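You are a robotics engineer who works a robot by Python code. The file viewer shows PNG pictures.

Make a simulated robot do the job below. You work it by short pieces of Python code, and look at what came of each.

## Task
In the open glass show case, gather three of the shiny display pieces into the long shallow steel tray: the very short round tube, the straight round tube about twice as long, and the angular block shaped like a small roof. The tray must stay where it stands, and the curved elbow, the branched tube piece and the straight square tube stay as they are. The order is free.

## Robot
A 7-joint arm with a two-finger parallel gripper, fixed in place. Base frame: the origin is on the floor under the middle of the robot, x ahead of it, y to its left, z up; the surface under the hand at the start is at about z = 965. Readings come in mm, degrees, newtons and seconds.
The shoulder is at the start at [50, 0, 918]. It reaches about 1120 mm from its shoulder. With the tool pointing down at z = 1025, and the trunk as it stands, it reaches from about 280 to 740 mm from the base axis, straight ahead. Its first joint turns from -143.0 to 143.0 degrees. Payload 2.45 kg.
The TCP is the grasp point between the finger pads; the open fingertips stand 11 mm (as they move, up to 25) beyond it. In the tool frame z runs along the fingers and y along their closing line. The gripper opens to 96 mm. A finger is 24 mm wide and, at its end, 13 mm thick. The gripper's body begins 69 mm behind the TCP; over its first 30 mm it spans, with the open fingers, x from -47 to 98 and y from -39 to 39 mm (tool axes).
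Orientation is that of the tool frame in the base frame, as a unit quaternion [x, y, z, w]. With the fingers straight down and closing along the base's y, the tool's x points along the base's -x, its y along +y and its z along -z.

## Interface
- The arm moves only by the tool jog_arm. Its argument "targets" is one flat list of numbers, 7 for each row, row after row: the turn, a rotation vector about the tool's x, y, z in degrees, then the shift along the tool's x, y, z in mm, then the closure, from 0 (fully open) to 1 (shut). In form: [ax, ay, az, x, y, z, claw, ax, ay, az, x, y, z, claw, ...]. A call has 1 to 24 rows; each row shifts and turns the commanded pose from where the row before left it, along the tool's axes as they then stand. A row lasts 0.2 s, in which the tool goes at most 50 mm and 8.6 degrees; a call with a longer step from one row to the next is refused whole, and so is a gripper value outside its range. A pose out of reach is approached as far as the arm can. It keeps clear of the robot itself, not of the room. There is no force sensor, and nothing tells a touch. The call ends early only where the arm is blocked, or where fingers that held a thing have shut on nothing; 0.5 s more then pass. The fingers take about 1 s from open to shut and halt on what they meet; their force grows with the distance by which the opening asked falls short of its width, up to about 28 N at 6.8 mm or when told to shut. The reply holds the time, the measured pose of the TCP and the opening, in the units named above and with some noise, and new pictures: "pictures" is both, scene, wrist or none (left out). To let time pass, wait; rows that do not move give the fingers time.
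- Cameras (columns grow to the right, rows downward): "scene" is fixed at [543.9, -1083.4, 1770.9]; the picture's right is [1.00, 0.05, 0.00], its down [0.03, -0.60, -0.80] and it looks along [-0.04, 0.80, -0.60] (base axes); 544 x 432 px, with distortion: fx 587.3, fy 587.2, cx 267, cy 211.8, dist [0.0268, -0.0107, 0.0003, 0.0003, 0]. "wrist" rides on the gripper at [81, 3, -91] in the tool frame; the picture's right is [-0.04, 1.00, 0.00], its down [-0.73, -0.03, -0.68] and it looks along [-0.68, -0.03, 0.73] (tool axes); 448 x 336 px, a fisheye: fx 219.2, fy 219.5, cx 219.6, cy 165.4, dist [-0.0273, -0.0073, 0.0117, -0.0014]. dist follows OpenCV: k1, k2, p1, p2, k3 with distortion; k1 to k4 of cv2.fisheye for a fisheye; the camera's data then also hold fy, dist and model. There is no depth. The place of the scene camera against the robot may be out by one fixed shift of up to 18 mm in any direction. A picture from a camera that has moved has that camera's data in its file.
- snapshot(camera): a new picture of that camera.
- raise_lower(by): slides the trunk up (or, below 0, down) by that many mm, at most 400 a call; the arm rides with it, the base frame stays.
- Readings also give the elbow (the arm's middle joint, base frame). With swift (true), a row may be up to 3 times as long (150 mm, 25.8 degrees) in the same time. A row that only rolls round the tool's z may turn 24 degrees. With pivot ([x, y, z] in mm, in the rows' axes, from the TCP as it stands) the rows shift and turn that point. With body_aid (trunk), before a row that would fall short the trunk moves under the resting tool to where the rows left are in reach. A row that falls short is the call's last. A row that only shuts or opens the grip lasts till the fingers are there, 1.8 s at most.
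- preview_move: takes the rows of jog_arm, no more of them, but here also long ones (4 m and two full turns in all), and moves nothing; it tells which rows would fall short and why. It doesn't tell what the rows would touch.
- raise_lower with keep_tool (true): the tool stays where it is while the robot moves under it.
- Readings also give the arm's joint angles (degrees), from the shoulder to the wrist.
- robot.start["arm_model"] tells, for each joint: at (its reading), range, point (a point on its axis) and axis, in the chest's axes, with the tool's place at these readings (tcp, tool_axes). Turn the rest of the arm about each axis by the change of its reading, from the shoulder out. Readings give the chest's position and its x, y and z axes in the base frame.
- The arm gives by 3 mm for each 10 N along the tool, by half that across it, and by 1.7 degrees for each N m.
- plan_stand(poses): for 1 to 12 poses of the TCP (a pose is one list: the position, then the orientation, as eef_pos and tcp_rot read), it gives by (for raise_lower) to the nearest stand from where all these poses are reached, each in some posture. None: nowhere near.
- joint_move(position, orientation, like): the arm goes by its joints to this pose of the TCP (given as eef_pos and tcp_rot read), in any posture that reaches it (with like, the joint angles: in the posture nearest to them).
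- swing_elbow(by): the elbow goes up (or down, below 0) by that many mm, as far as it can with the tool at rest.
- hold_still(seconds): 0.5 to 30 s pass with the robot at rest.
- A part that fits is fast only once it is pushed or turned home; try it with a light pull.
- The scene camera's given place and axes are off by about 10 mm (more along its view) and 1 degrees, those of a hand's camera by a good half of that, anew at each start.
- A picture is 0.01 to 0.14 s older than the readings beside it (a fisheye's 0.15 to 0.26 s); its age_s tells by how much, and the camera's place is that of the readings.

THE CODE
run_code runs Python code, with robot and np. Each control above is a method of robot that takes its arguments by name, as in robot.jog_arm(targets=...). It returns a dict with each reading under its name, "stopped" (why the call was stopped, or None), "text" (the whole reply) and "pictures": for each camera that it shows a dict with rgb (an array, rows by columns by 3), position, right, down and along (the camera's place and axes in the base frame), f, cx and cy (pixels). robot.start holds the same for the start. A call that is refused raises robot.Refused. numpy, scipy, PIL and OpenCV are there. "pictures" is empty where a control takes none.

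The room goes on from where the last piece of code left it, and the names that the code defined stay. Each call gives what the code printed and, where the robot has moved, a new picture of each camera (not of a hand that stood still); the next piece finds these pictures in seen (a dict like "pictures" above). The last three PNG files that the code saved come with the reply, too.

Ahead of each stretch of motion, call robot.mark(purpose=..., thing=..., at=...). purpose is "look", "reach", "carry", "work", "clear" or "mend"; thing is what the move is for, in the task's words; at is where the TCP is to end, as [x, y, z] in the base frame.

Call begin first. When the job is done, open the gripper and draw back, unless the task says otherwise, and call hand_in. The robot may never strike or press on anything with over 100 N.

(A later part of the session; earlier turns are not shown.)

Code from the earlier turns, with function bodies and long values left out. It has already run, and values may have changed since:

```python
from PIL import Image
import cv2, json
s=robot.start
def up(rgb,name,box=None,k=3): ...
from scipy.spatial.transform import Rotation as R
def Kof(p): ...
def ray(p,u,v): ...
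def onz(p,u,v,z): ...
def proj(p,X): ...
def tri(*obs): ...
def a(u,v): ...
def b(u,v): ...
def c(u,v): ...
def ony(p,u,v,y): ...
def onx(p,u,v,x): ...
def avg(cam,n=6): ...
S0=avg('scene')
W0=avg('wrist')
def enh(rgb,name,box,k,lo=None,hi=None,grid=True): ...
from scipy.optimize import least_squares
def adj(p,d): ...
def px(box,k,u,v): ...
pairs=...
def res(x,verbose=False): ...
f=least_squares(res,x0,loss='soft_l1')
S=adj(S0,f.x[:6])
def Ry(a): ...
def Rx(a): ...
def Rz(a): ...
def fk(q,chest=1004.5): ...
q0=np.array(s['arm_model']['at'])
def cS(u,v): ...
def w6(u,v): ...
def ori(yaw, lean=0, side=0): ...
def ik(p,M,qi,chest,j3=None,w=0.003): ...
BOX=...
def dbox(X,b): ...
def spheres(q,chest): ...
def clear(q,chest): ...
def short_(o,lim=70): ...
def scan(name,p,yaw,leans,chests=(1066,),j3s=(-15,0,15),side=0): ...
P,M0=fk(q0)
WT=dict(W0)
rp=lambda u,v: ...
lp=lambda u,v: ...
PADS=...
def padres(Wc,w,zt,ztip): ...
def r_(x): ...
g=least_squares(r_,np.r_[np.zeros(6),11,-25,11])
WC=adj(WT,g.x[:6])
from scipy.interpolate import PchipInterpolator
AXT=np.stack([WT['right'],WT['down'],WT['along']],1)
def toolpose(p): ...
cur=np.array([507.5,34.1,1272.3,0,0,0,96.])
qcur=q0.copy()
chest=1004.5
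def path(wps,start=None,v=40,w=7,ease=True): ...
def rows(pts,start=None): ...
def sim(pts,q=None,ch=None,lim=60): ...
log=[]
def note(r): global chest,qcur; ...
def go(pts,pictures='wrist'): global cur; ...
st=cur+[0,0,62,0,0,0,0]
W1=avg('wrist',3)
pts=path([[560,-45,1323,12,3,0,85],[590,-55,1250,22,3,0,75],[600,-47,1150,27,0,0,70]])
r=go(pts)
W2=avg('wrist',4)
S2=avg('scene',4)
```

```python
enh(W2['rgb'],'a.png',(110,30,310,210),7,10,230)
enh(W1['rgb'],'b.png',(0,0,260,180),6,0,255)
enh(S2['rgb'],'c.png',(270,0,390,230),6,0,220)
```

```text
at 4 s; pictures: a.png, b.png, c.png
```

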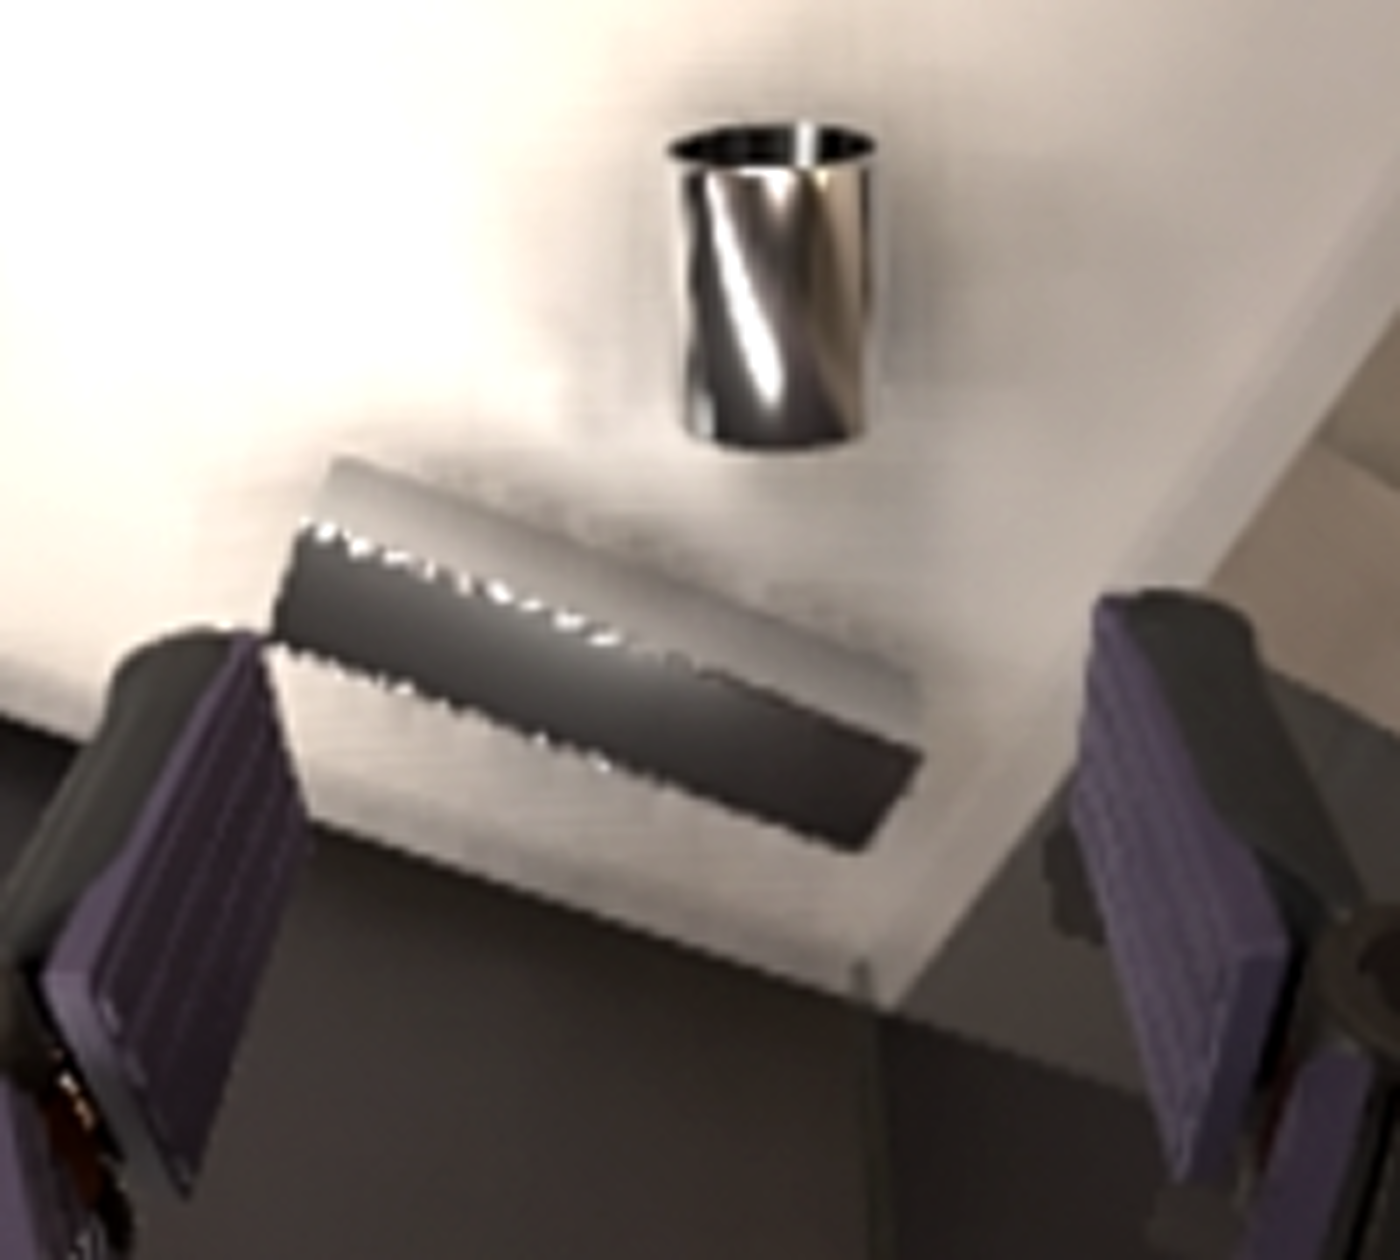

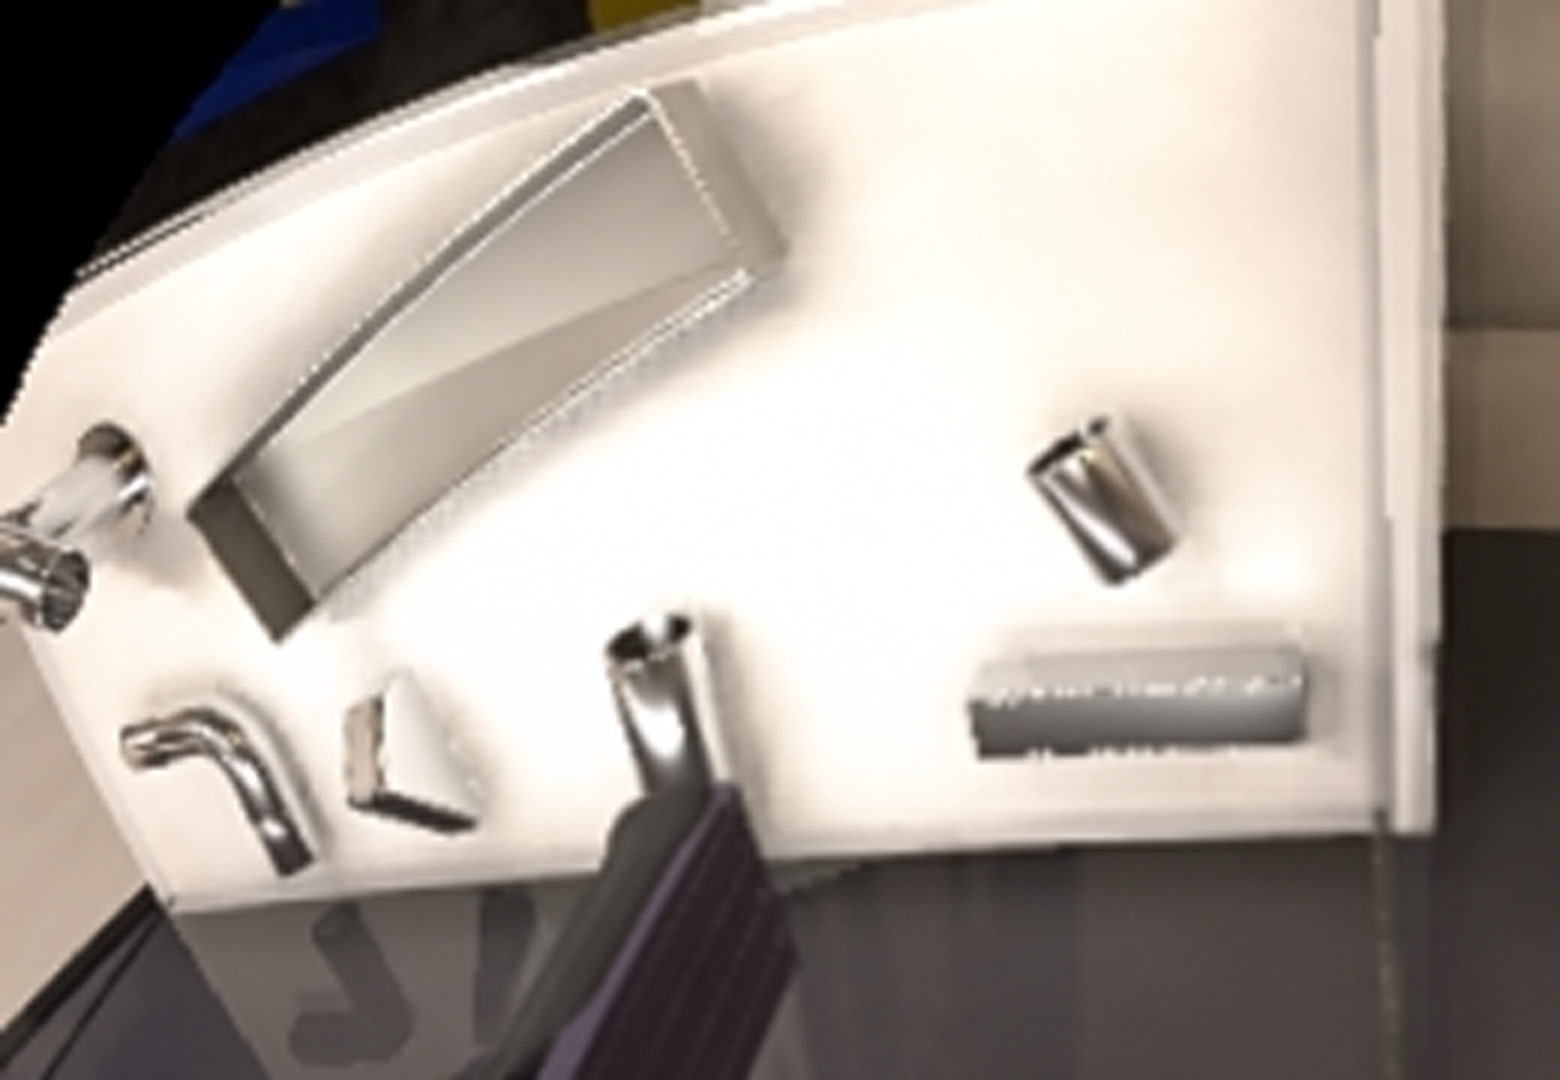

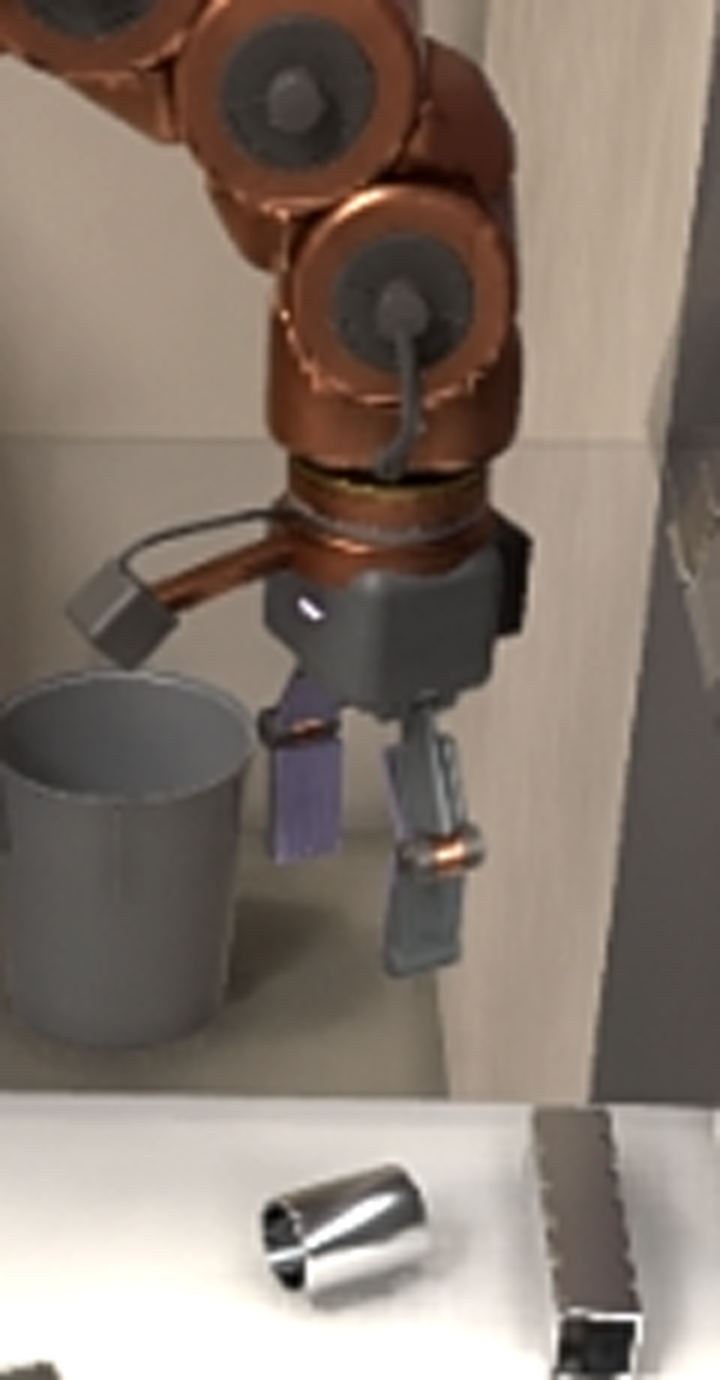

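```python
def wcam(p,d):
    t,M=toolpose(p);Wc=adj(WT,d);q=dict(p);q['position']=t+M@Wc['position']
    for k in('right','down','along'): q[k]=M@Wc[k]
    return q
VIEWS={'W0':W0,'W1':W1,'W2':W2}
names=['trFL','trFR','trNR','sqNL','sqNR','sqFL','sqFR','ridgeF','ridgeN','hingeF']
OBS={n:{'S':p_[0],'W0':p_[1]} for n,p_ in zip(names,pairs)}
p6=lambda u,v:px((0,0),6,u,v);p7=lambda u,v:px((110,30),7,u,v);p3=lambda u,v:px((0,0),3,u,v)
def add(view,f,**kw):
    for n,uv in kw.items(): OBS.setdefault(n,{})[view]=f(*uv)
add('S',lambda u,v:c(u,v)[1:],shortA=(486,237),longA=(643,525))
add('W0',p6,shortA=(1041,508),longA=(592,714),trNL=(102,575))
add('W1',p6,trFL=(643,92),trFR=(750,276),trNR=(279,642),trNL=(186,511),sqNL=(970,702),sqNR=(978,758),sqFL=(1303,684),sqFR=(1303,741),shortA=(1071,444),longA=(652,637),ridgeF=(381,794),ridgeN=(350,803))
add('W2',p7,sqNL=(303,521),sqNR=(269,640),sqFL=(925,753),sqFR=(862,856),shortA=(772,147))
add('W2',p3,longA=(224,152))
# pad corners: (uv, sx, sy, top, width)
PADS2=[t+(95.8,) for t in PADS]+[(p7(1095,598),1,1,0,70.3),(p7(1068,812),-1,1,0,70.3),(p7(1243,950),1,1,1,70.3),(p7(1178,1185),-1,1,1,70.3),(p7(262,635),1,-1,0,70.3),(p7(316,838),-1,-1,0,70.3),(p7(88,978),1,-1,1,70.3),(p7(188,1195),-1,-1,1,70.3)]
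def tipz(w): return 25-(70-np.sqrt(70**2-((w-12)/2)**2))
SG=[('W0',[0,-57,10.5],px((210,0),8,606,692)),('W2',[0,35.1,'t'],px((270,0),6,307,860)),('W2',[0,-44,'t'],px((270,0),6,423,973))]
def ba(verbose=True):
    global S,WD,PT,CAM,CASE,XB
    ns=[n for n in OBS if len(OBS[n])>1];vs=list(VIEWS);ws=sorted({t[4] for t in PADS2})
    TP={v:toolpose(VIEWS[v]) for v in vs}
    def unpack(x):
        i=22;tz=dict(zip(ws,x[i:i+len(ws)]));i+=len(ws);dv=x[i:i+6*len(vs)].reshape(-1,6);i+=6*len(vs)
        cam={v:adj(wcam(VIEWS[v],x[6:12]),d) for v,d in zip(vs,dv)};cam['S']=adj(S0,x[:6])
        return tz,dv,cam,dict(zip(ns,x[i:].reshape(-1,3)))
    def res(x,vb=False):
        tz,dv,cam,P=unpack(x);S=cam['S'];x0,x1,y0,y1,zt,zf,yaw,xl,pw,pl=x[12:22]
        o=np.array([580,-300,0]);C=lambda *X:Rz(np.radians(yaw))@(np.array(X)-o)+o
        r={'prior':np.r_[x[:3]/14,x[3:6]/0.8,x[6:9]/5,x[9:12]/0.6,(zf-965)/4,(pw-11.5)/.7,(tz[95.8]-11)/.7],'dv':(dv/[.7,.7,.7,.12,.12,.12]).ravel()}
        for n in ns: r[n]=np.concatenate([(proj(cam[v],P[n])[0]-uv)/.6 for v,uv in OBS[n].items()])
        Wc=adj(WT,x[6:12]);r['pads']=np.concatenate([(proj(Wc,[sx*pw,sy*w/2,tz[w]-top*pl])[0]-uv)/1. for uv,sx,sy,top,w in PADS2])
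        r['sg']=np.concatenate([(proj(S,TP[v][0]+TP[v][1]@np.array([l[0],l[1],tz[70.3] if l[2]=='t' else l[2]]))[0]-uv)/.8 for v,l,uv in SG])
        r['case']=np.concatenate([(proj(S,C(x0,y1,zt))[0]-px((210,0),8,245,578))/1,(proj(S,C(x0,y0,zt))[0]-a(553,1033)[1:])/1,(proj(S,C(x1,y0,zt))[0]-px((400,230),6,630,762))/1,(proj(S,C(x1,y1,zt))[0]-px((360,0),9,440,662))/1.5,(proj(cam['W0'],C(x1-3,y1-3,zf))[0]-px((120,130),7,778,150))/1.5,(proj(S,C(xl,y0,zt))[0]-px((400,230),6,290,745))/1.5,(proj(cam['W2'],C(x1-6,y1-6,zf))[0]-p7(862,962))/2])
        if vb:
            for k,v in r.items():
                if abs(v).max()>1.5: print('  res',k,v)
        return np.concatenate(list(r.values()))
    cam0=dict(VIEWS,S=S)
    x0=np.r_[f.x[:6],g.x[:6],f.x[12:20],11.5,42,[tipz(w) for w in ws],np.zeros(6*len(vs)),np.ravel([tri(*[(cam0[v],*uv) for v,uv in OBS[n].items()])[0] for n in ns])]
    h=least_squares(res,x0,loss='soft_l1',f_scale=1.5,max_nfev=25);res(h.x,True);XB=h.x
    tz,dv,CAM,PT=unpack(h.x);S=CAM['S'];WD=h.x[6:12];CASE=h.x[12:20]
    sd=np.sqrt(np.diag(np.linalg.inv(h.jac.T@h.jac)))
    print('scene',h.x[:6],'wrist',np.round(WD,2).tolist(),sd[6:12]);print('case',CASE,sd[12:20],'pads',h.x[20:22],tz)
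    for n,e in zip(ns,sd[-3*len(ns):].reshape(-1,3)): print(n,PT[n],e)
ba()
C2=CAM['W2'];zc=PT['shortA'][2]
print([onz(C2,*p7(*t),zc) for t in ((663,150),(882,147),(683,430),(870,428))],onz(C2,*p7(775,452),zc+18))
```

```text
res prior [-0.9  0.6 -0.8 -0.3  0.7 -0.2 -1.5  1.1  0.8 -0.9 -0.6 -1.   0.5 -0.2
 -0.4]
  res pads [ 1.3  0.2  1.8 -2.1 -1.2  0.5 -0.5  0.8 -0.8 -0.8 -1.  -2.5  0.2  0.1
  0.9  0.3  1.  -0.4  1.3  0.3 -2.6 -0.1 -1.6 -0.2 -0.9 -0.8 -0.8  0.1
  1.3  0.3  1.5  0.9]
scene [-12.2   7.8 -11.6  -0.2   0.6  -0.1] wrist [-7.68, 5.67, 4.22, -0.56, -0.34, -0.62] [0.5 0.7 1.  0.2 0.2 0.3]
case [ 413.1  759.8 -654.1   67.6 1249.7  966.8    0.   700.2] [2.3 2.5 6.1 3.3 2.6 3.5 0.3 2.7] pads [11.4 42.2] {70.3: np.float64(20.291516815527505), 95.8: np.float64(10.72165141871386)}
trFL [ 424.3 -167.  1004.7] [1.4 1.7 2.3]
trFR [ 498.4 -139.5 1005.3] [1.3 1.5 2.2]
trNR [ 597.4 -413.5 1004.5] [2.2 2.9 2.7]
sqNL [675.2 -92.8 996. ] [1.5 1.5 2.2]
sqNR [702.5 -93.1 995.4] [1.7 1.6 2.3]
sqFL [676.3  34.7 993.5] [1.5 1.8 2.4]
sqFR [703.4  34.3 994.8] [1.7 1.9 2.4]
ridgeF [ 672.5 -369.2 1023.4] [2.2 2.7 2.6]
ridgeN [ 675.7 -393.8 1022.1] [2.3 2.8 2.7]
hingeF [ 693.6  -14.4 1256.7] [1.6 1.2 1.3]
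shortA [581.  -43.2 985.1] [1.2 1.3 2.4]
longA [ 638.5 -225.4  984.7] [1.6 1.9 2.3]
trNL [ 523.6 -444.9 1001.7] [ 5.2 25.4 20.3]
[array([589.5, -59.7, 985.1]), array([573.7, -27.5, 985.1]), array([636.1, -35.3, 985.1]), array([621.5,  -5.3, 985.1])] [ 625.9  -22.2 1003.1]
at 4 s; pictures: none, as the robot has not moved
```

```python
pts=path([[606,-33.5,1060,26,0,0,62],[607,-31.5,999.5,26,0,0,56]],v=35)
sim(pts);print(robot.preview_move(targets=rows(pts))['text'])
r=go(pts)
W3=avg('wrist',4);S3=avg('scene',4)
up(S3['rgb'],'a.png',None,3);enh(W3['rgb'],'b.png',(110,30,310,210),7,10,230)
```

```text
[ 601.  -44. 1135.   27.    0.    0.   69.] [ -2.  11.   5.  16.  -9.  28. -29.] 0.0 {'left': (41, 'body'), 'strip': (37, 'body')} fing 43
[ 604.  -38. 1105.   26.    0.    0.   66.] [ -2.  11.   5.  17.  -9.  26. -28.] 0.0 {'left': (35, 'body'), 'strip': (42, 'a12'), 'lid': (57, 'a12')} fing 38
[ 605.  -35. 1075.   26.    0.    0.   63.] [ -2.  11.   5.  18.  -8.  24. -27.] 0.0 {'left': (32, 'body'), 'strip': (41, 'a12'), 'lid': (56, 'a12')} fing 36
[ 606.  -33. 1045.   26.    0.    0.   61.] [ -2.  12.   5.  19.  -9.  23. -26.] 0.0 {'left': (30, 'body'), 'strip': (40, 'a12'), 'lid': (56, 'a12')} fing 35
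[ 607.  -32. 1015.   26.    0.    0.   58.] [ -2.  13.   5.  20.  -9.  21. -26.] 0.0 {'left': (29, 'body'), 'strip': (40, 'a12')} fing 35
[ 607.  -31. 1000.   26.    0.    0.   56.] [ -2.  13.   5.  20.  -9.  20. -26.] 0.0 {'left': (29, 'body'), 'strip': (44, 'a12')} fing 36
every row is in reach
stopped None | t 5.5 eef [606.6, -31.8, 1002.1] fk [ 607.1  -33.  1001.1] cmd [607.  -31.5 999.5  26.    0.    0.   56. ] width 54.9 q [ -1.8  12.9   4.8  20.   -8.7  20.5 -26. ] chest 1063.7
  rot err [-0.1  0.1  0.1] {'left': (30, 'body'), 'strip': (42, 'a12'), 'lid': (67, 'a11')}
  cam tcp [ 607.9  -32.2 1003.5]
at 6 s; pictures: scene, wrist, a.png, b.png
```

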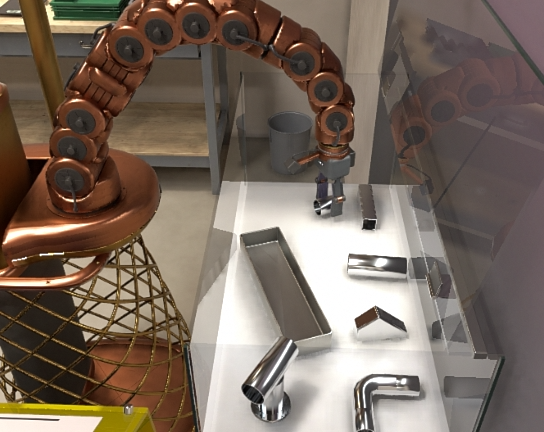

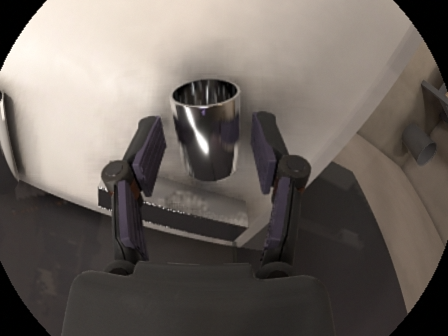

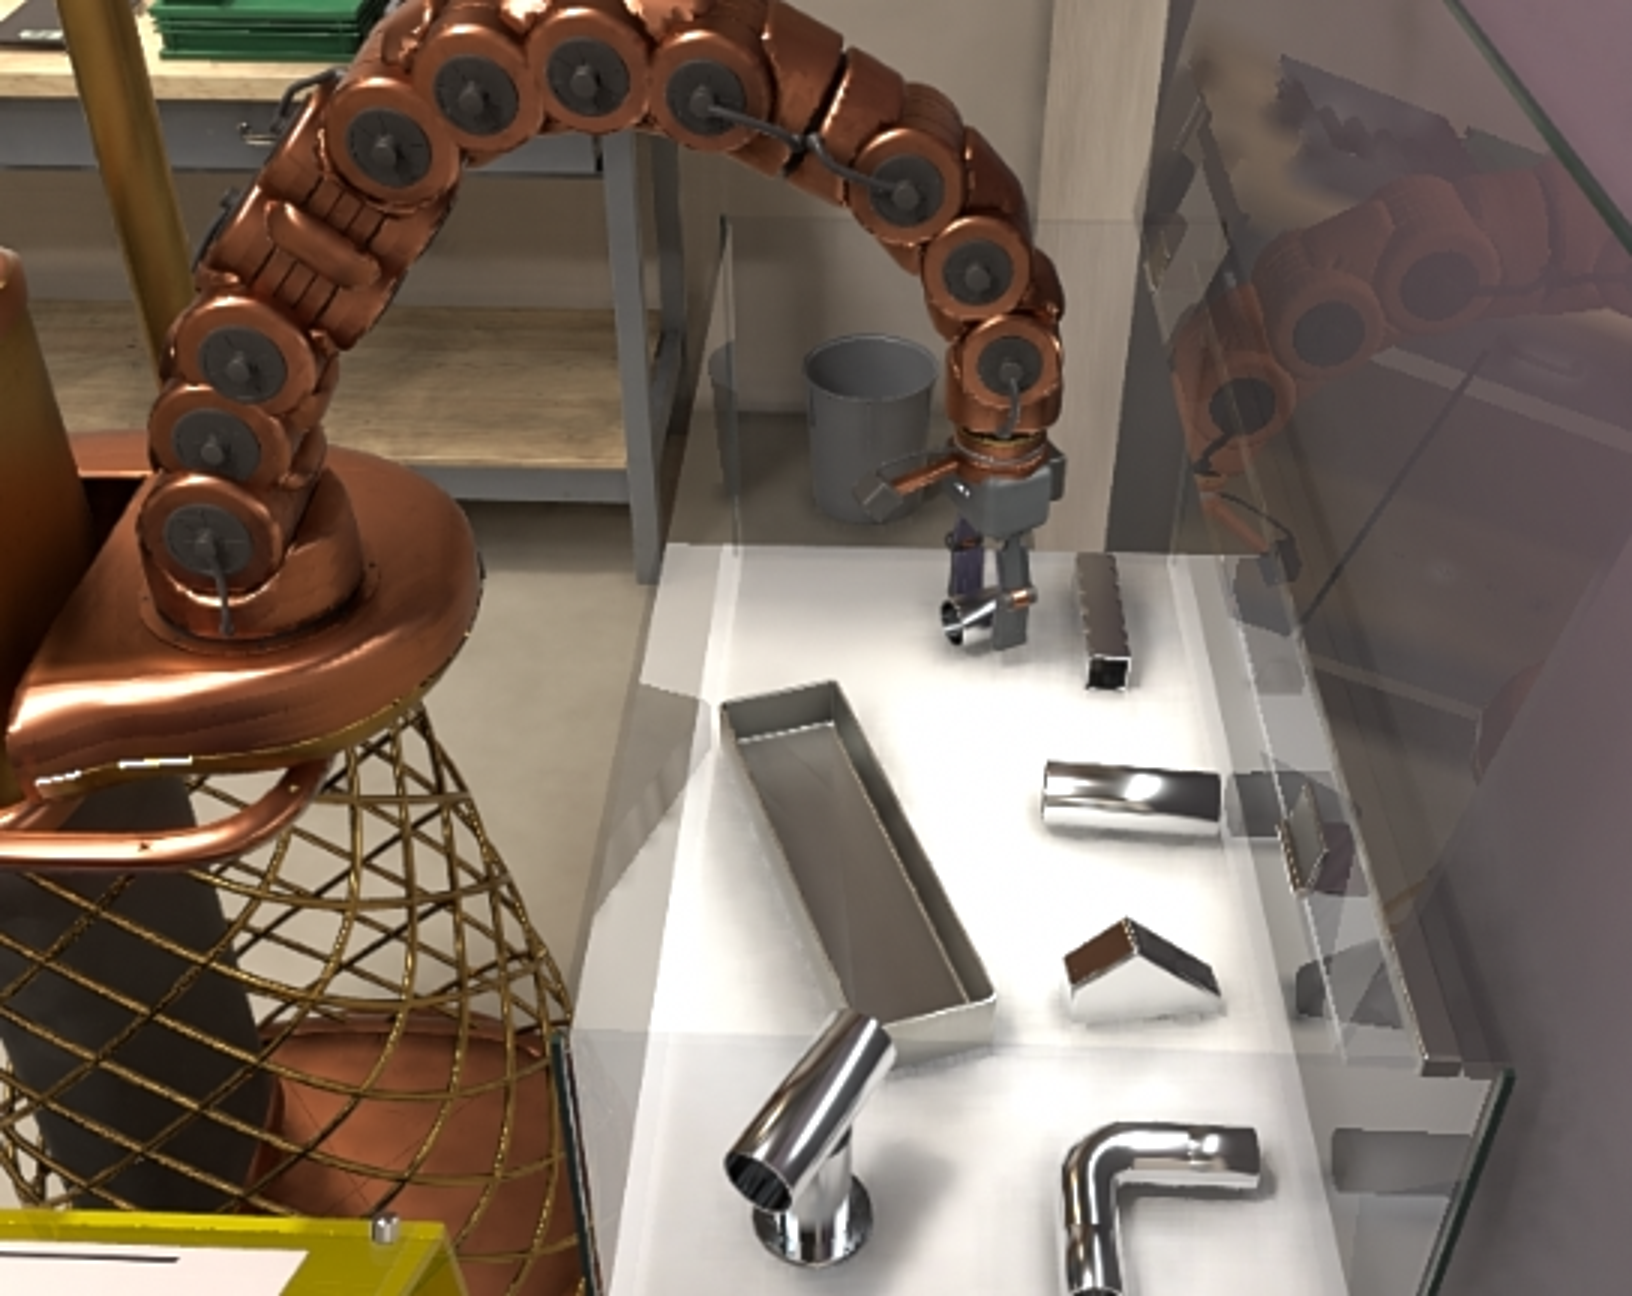

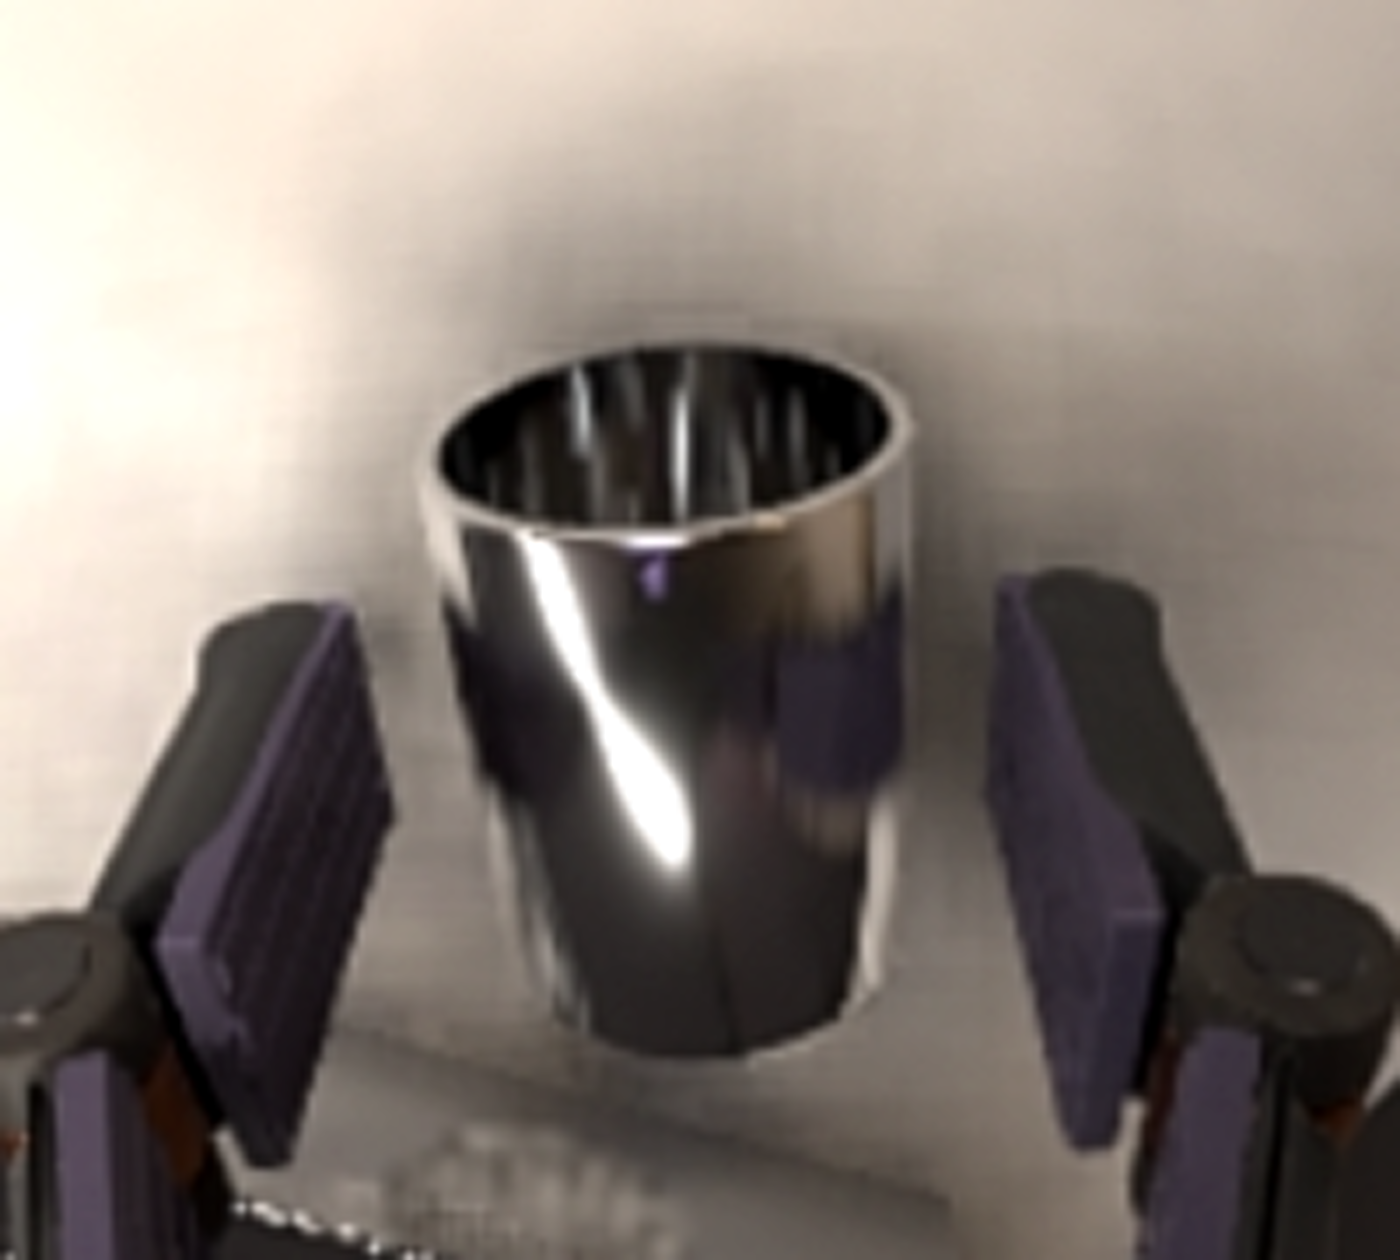

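```python
VIEWS['W3']=W3
print([toolpose(VIEWS[v])[0] for v in VIEWS])
PADS2+=[(p7(997,578),1,1,0,54.9),(p7(982,795),-1,1,0,54.9),(p7(1113,918),1,1,1,54.9),(p7(1068,1150),-1,1,1,54.9),(p7(353,603),1,-1,0,54.9),(p7(397,820),-1,-1,0,54.9),(p7(203,942),1,-1,1,54.9),(p7(288,1168),-1,-1,1,54.9)]
def fitcircle(cam,uvs,r,x0):
    th=np.linspace(0,2*np.pi,720)
    def rs(x):
        n=np.array([-np.sin(np.radians(x[3])),np.cos(np.radians(x[3])),0]);U=proj(cam,x[:3]+r*(np.outer(np.cos(th),n)+np.outer(np.sin(th),[0,0,1])))
        return [cv2.pointPolygonTest(U.astype(np.float32),(float(u),float(v)),True) for u,v in uvs]
    h=least_squares(rs,x0,diff_step=1e-4);return h.x,h.fun
rim=[p7(*t) for t in ((420,478),(450,413),(560,357),(700,337),(830,358),(900,398),(914,430),(880,478),(780,527),(660,547),(540,543),(450,513))]
C3=wcam(W3,WD)
for r_ in (17,17.5,18): x,e=fitcircle(C3,rim,r_,[581,-43,985,26]);print(r_,x,e)
OBS['shortA']['W3']=tuple(proj(C3,x[:3])[0])
enh(W3['rgb'],'b.png',(80,160,280,280),7,10,230)
im=cv2.resize(S3['rgb'],None,fx=5,fy=5,interpolation=cv2.INTER_CUBIC)
X,rr,n=spheres(qcur,chest)
for X_,r_ in list(zip(X,rr))[:39:3]+list(zip(X,rr))[39:]:
    u=(proj(S,X_)[0]+.5)*5;d=(X_-S['position'])@S['along']
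    cv2.circle(im,tuple(int(t) for t in u),3,(0,255,0),-1)
    cv2.circle(im,tuple(int(t) for t in u),int(r_*587.3/d*5),(0,255,255),1)
Image.fromarray(im[:1100,500:1900]).save('a.png')
```

```text
[array([ 508.2,   34.2, 1273.4]), array([ 507.9,   35.1, 1333.2]), array([ 599.8,  -46. , 1152.1]), array([ 607.9,  -32.2, 1003.5])]
17 [578.8 -44.9 994.4  26.4] [ 0.6  0.2 -0.7 -0.9 -0.2  0.2  0.3  0.4 -0.5 -0.6 -0.5  0.1]
17.5 [580.  -44.5 991.6  26.4] [ 0.6  0.2 -0.7 -0.9 -0.2  0.2  0.3  0.4 -0.5 -0.6 -0.5  0.1]
18 [581.2 -44.2 988.7  26.4] [ 0.6  0.2 -0.7 -0.9 -0.2  0.2  0.3  0.4 -0.5 -0.6 -0.5  0.1]
at 6 s; pictures: b.png, a.png
```

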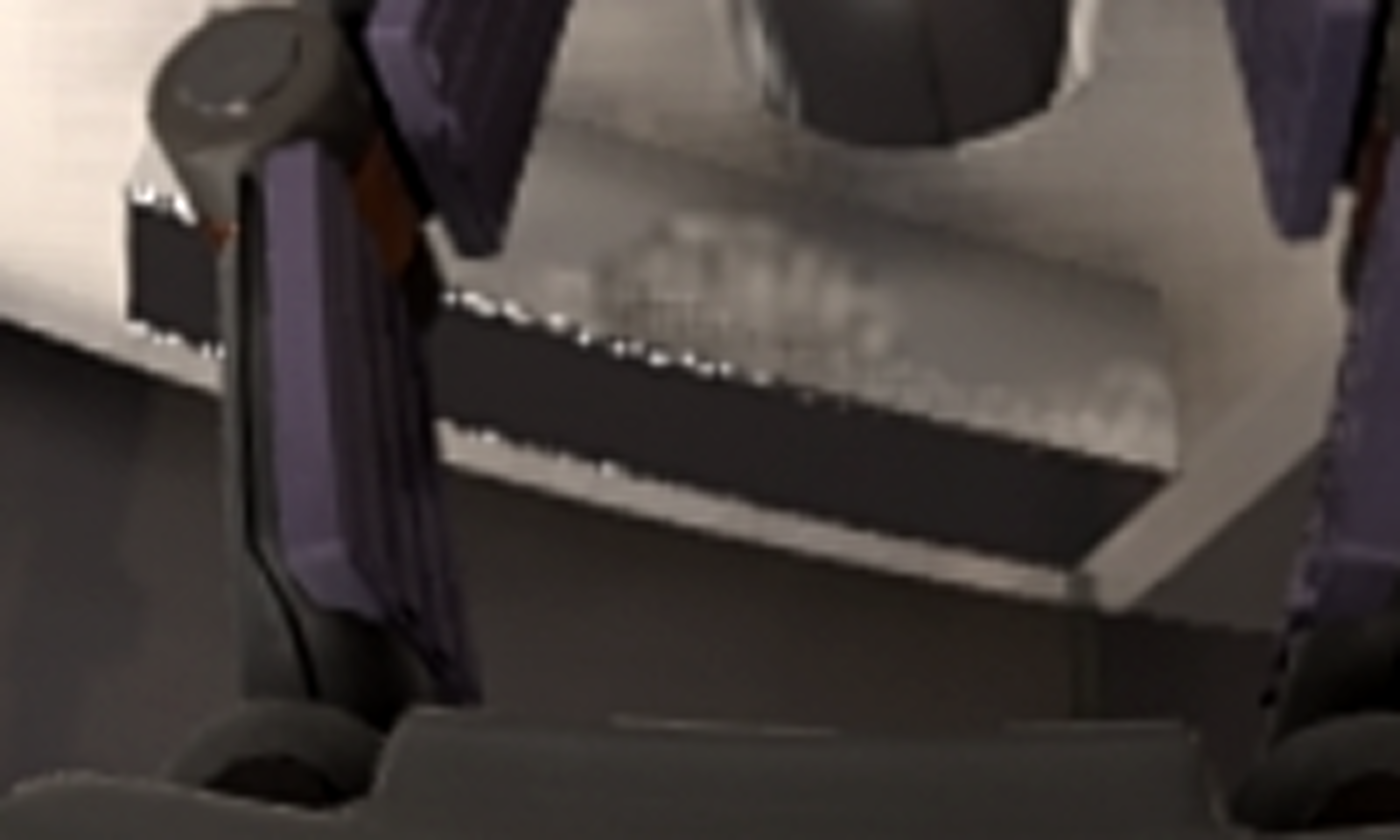

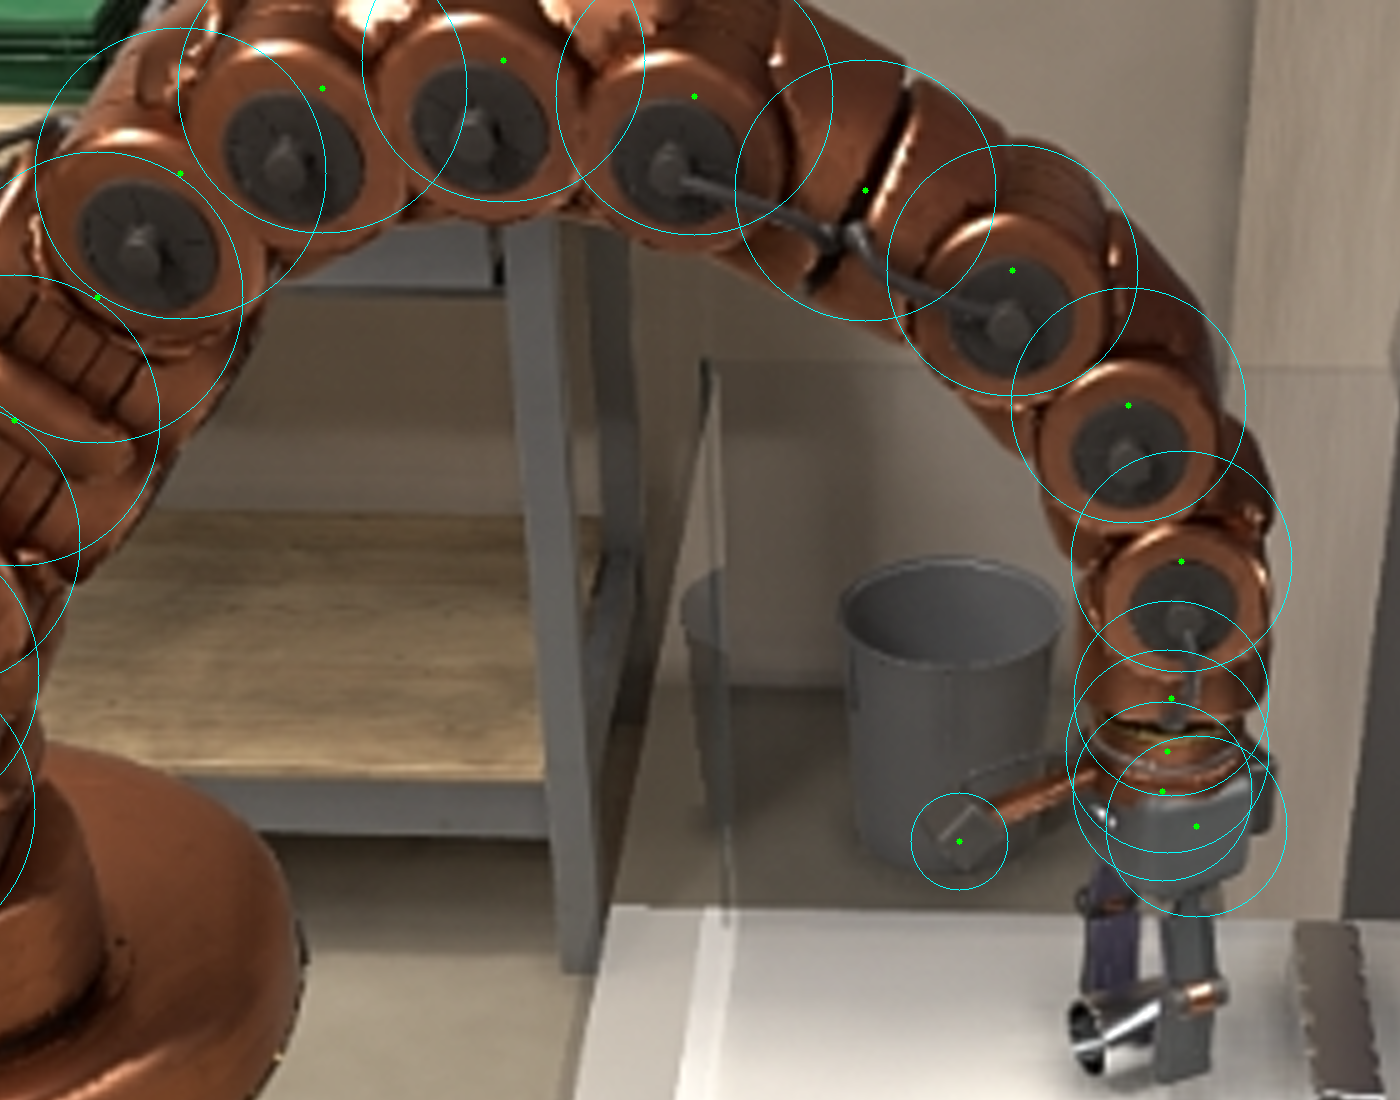

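```python
add('W3',lambda u,v:px((80,160),7,u,v),sqNL=(125,188),sqNR=(126,322),sqFL=(1182,475),sqFR=(1074,572))
ba()
cur[2]+=1.7
TC=(PT['trFL']+PT['trNR'])/2;TD=PT['trNR']-PT['trFR'];TD[2]=0;print(TC,np.linalg.norm(TD),np.linalg.norm(PT['trFL']-PT['trFR']));TD/=np.linalg.norm(TD);TC[2]=0
TY=np.degrees(np.arctan2(TD[1],TD[0]));print(TY)
BOX=dict(front=([413,-655,900],[419,67,1252]),left=([413,61,900],[760,67,1252]),right=([413,-655,900],[760,-648,1252]),back=([754,-655,900],[760,67,1252]),strip=([690,-655,1238],[760,67,1275]),lid=([705,-655,1275],[760,67,1560]))
slot=TC-98*TD;print(slot)
pts=path([[604,-38,1045,22,0,0,0],[560,-115,1075,-30,0,-3,0],[slot[0]+10,slot[1]+3,1065,TY,0,-8,0]])
sim(pts);print(robot.preview_move(targets=rows(pts))['text'])
```

```text
res prior [-0.9  0.4 -0.8 -0.3  0.7 -0.2 -1.6  1.2  0.9 -0.8 -0.6 -1.   0.4 -0.2
 -0.4]
  res pads [ 1.4  0.1  1.9 -2.2 -1.1  0.4 -0.4  0.7 -0.9 -0.9 -1.2 -2.6 -0.   0.
  0.7  0.2  1.1 -0.4  1.5  0.2 -2.6 -0.2 -1.5 -0.2 -1.1 -0.9 -0.9  0.
  1.   0.2  1.3  0.9  1.1 -0.2  1.2 -0.1 -2.7  0.  -1.7  0.8 -0.7  0.1
 -0.4 -0.9  1.7  0.2  1.8  0.3]
scene [-12.6   5.8 -11.   -0.2   0.5  -0.2] wrist [-7.84, 5.83, 4.44, -0.51, -0.36, -0.58] [0.4 0.5 0.9 0.2 0.2 0.2]
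case [ 413.   760.2 -655.5   67.2 1249.9  966.8    0.   700.5] [2.2 2.4 5.8 3.1 2.6 3.4 0.3 2.6] pads [11.3 42.1] {54.9: np.float64(23.269802411902464), 70.3: np.float64(20.24270519228287), 95.8: np.float64(10.709703990563687)}
trFL [ 424.5 -167.4 1004.3] [1.2 1.5 2.1]
trFR [ 498.6 -139.9 1004.9] [1.2 1.3 2. ]
trNR [ 597.7 -414.4 1004.3] [2.  2.4 2.3]
sqNL [675.8 -93.4 994.9] [1.3 0.9 1.6]
sqNR [703.2 -93.7 994.7] [1.4 1.  1.6]
sqFL [676.5  34.5 993.7] [1.3 1.2 1.5]
sqFR [704.1  34.  994.2] [1.4 1.2 1.6]
ridgeF [ 672.8 -370.1 1023.2] [2.  2.2 2.2]
ridgeN [ 676.1 -394.7 1021.9] [2.1 2.3 2.2]
hingeF [ 694.1  -14.6 1256.6] [1.6 1.1 1.3]
shortA [582.  -43.6 985.7] [0.9 0.7 2. ]
longA [ 638.9 -226.   984.3] [1.4 1.4 1.9]
trNL [ 523.6 -445.3 1001.7] [ 5.1 25.5 20.2]
[ 511.1 -290.9 1004.3] 291.8323673948087 79.1181956095601
-70.15758844433763
[ 477.8 -198.7    0. ]
[ 606.  -34. 1020.   25.    0.    0.   31.] [ -2.  12.   5.  20.  -8.  21. -25.] 0.0 {'left': (40, 'body'), 'strip': (40, 'a12')} fing 58
[ 602.  -41. 1049.   20.    0.   -0.    0.] [ -1.  12.   4.  19.  -8.  23. -21.] 0.0 {'left': (47, 'body'), 'strip': (44, 'a12')} fing 80
[ 598.  -51. 1058.   13.    0.   -0.    0.] [  1.  11.   4.  19.  -7.  23. -16.] 0.0 {'left': (57, 'body'), 'strip': (49, 'a12')} fing 91
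[ 593.  -60. 1064.    7.    0.   -1.    0.] [  2.  11.   3.  19.  -6.  23. -10.] 0.0 {'strip': (54, 'a12')} fing 101
[ 588.  -70. 1068.   -0.    0.   -1.    0.] [ 4. 11.  3. 20. -6. 23. -5.] 0.0 {'front': (57, 'cam'), 'strip': (58, 'a12')} fing 111
[ 582.  -79. 1071.   -7.    0.   -1.    0.] [ 6. 10.  2. 20. -5. 23.  1.] 0.0 {'front': (53, 'cam')} fing 119
[ 577.  -89. 1073.  -14.    0.   -2.    0.] [ 7. 10.  1. 20. -4. 23.  6.] 0.0 {'front': (50, 'cam')} fing 128
[ 570.  -99. 1074.  -20.    0.   -2.    0.] [ 9. 10.  0. 20. -3. 23. 12.] 0.0 {'front': (47, 'cam')} fing 134
[ 563. -110. 1075.  -27.    0.   -3.    0.] [11. 10. -0. 20. -2. 23. 17.] 0.0 {'front': (46, 'cam')} fing 126
[ 556. -121. 1075.  -34.    0.   -3.    0.] [13. 10. -1. 21. -2. 23. 22.] 0.0 {'front': (45, 'cam')} fing 117
[ 546. -134. 1075.  -40.    0.   -4.    0.] [15. 10. -2. 21. -1. 23. 27.] 0.0 {'front': (43, 'cam')} fing 107
[ 535. -146. 1074.  -47.    0.   -5.    0.] [17.  9. -2. 21. -0. 23. 32.] 0.0 {'front': (41, 'cam')} fing 96
[ 523. -160. 1072.  -54.    0.   -6.    0.] [19.  9. -3. 21.  0. 23. 37.] 0.0 {'front': (39, 'cam')} fing 84
[ 509. -174. 1070.  -60.    0.   -7.    0.] [21.  9. -3. 22.  1. 23. 41.] 0.0 {'front': (37, 'cam')} fing 71
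[ 495. -188. 1067.  -67.    0.   -7.    0.] [24.  9. -4. 22.  2. 24. 46.] 0.0 {'front': (35, 'cam')} fing 57
[ 488. -196. 1065.  -70.    0.   -8.    0.] [25.  9. -4. 22.  2. 24. 48.] 0.0 {'front': (32, 'body')} fing 49
every row is in reach
at 6 s; pictures: scene, wrist
```

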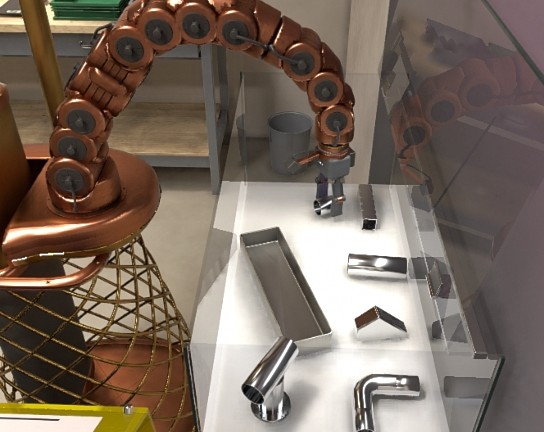

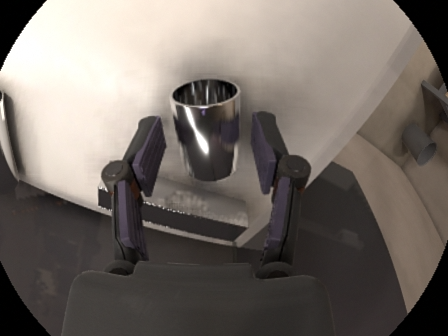

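```python
def grip(w,pictures='wrist'):
    p=cur.copy();p[6]=w;return go([p],pictures)
r=grip(0);G1=r['pictures']['wrist'];zg1=cur[2]
up(G1['rgb'],'c.png',(110,30,310,210),5)
assert 28<r['width']<42
robot.mark(purpose='carry',thing='very short round tube',at=[481,-198,1004])
pts=path([[604,-38,1045,22,0,0,0],[560,-115,1075,-30,0,-3,0],[slot[0]+10,slot[1]+3,1065,TY,0,-8,0]],w=8)
r=go(pts)
W4=avg('wrist',4);S4=avg('scene',4)
up(S4['rgb'],'a.png',None,3);up(W4['rgb'],'b.png',(40,0,400,290),4)
```

```text
stopped None | t 6.5 eef [606.7, -31.7, 1002.0] fk [ 607.1  -33.  1001.1] cmd [ 607.   -31.5 1001.2   26.     0.     0.     0. ] width 37.5 q [ -1.8  12.9   4.8  20.   -8.7  20.5 -26. ] chest 1063.7
  rot err [-0.3  0.2  0.1] {'left': (39, 'body'), 'strip': (42, 'a12'), 'lid': (67, 'a11')}
  cam tcp [ 608.   -32.2 1003.5]
stopped None | t 9.8 eef [486.9, -196.0, 1064.4] fk [ 487.2 -196.6 1065.4] cmd [ 487.8 -195.7 1065.   -70.2    0.    -8.     0. ] width 37.5 q [24.7  8.9 -3.9 22.1  1.5 23.6 47.9] chest 1063.7
  rot err [-0.2  0.1  0.2] {'front': (32, 'body')}
  cam tcp [ 487.4 -195.1 1065.6]
at 10 s; pictures: scene, wrist, c.png, a.png, b.png
```

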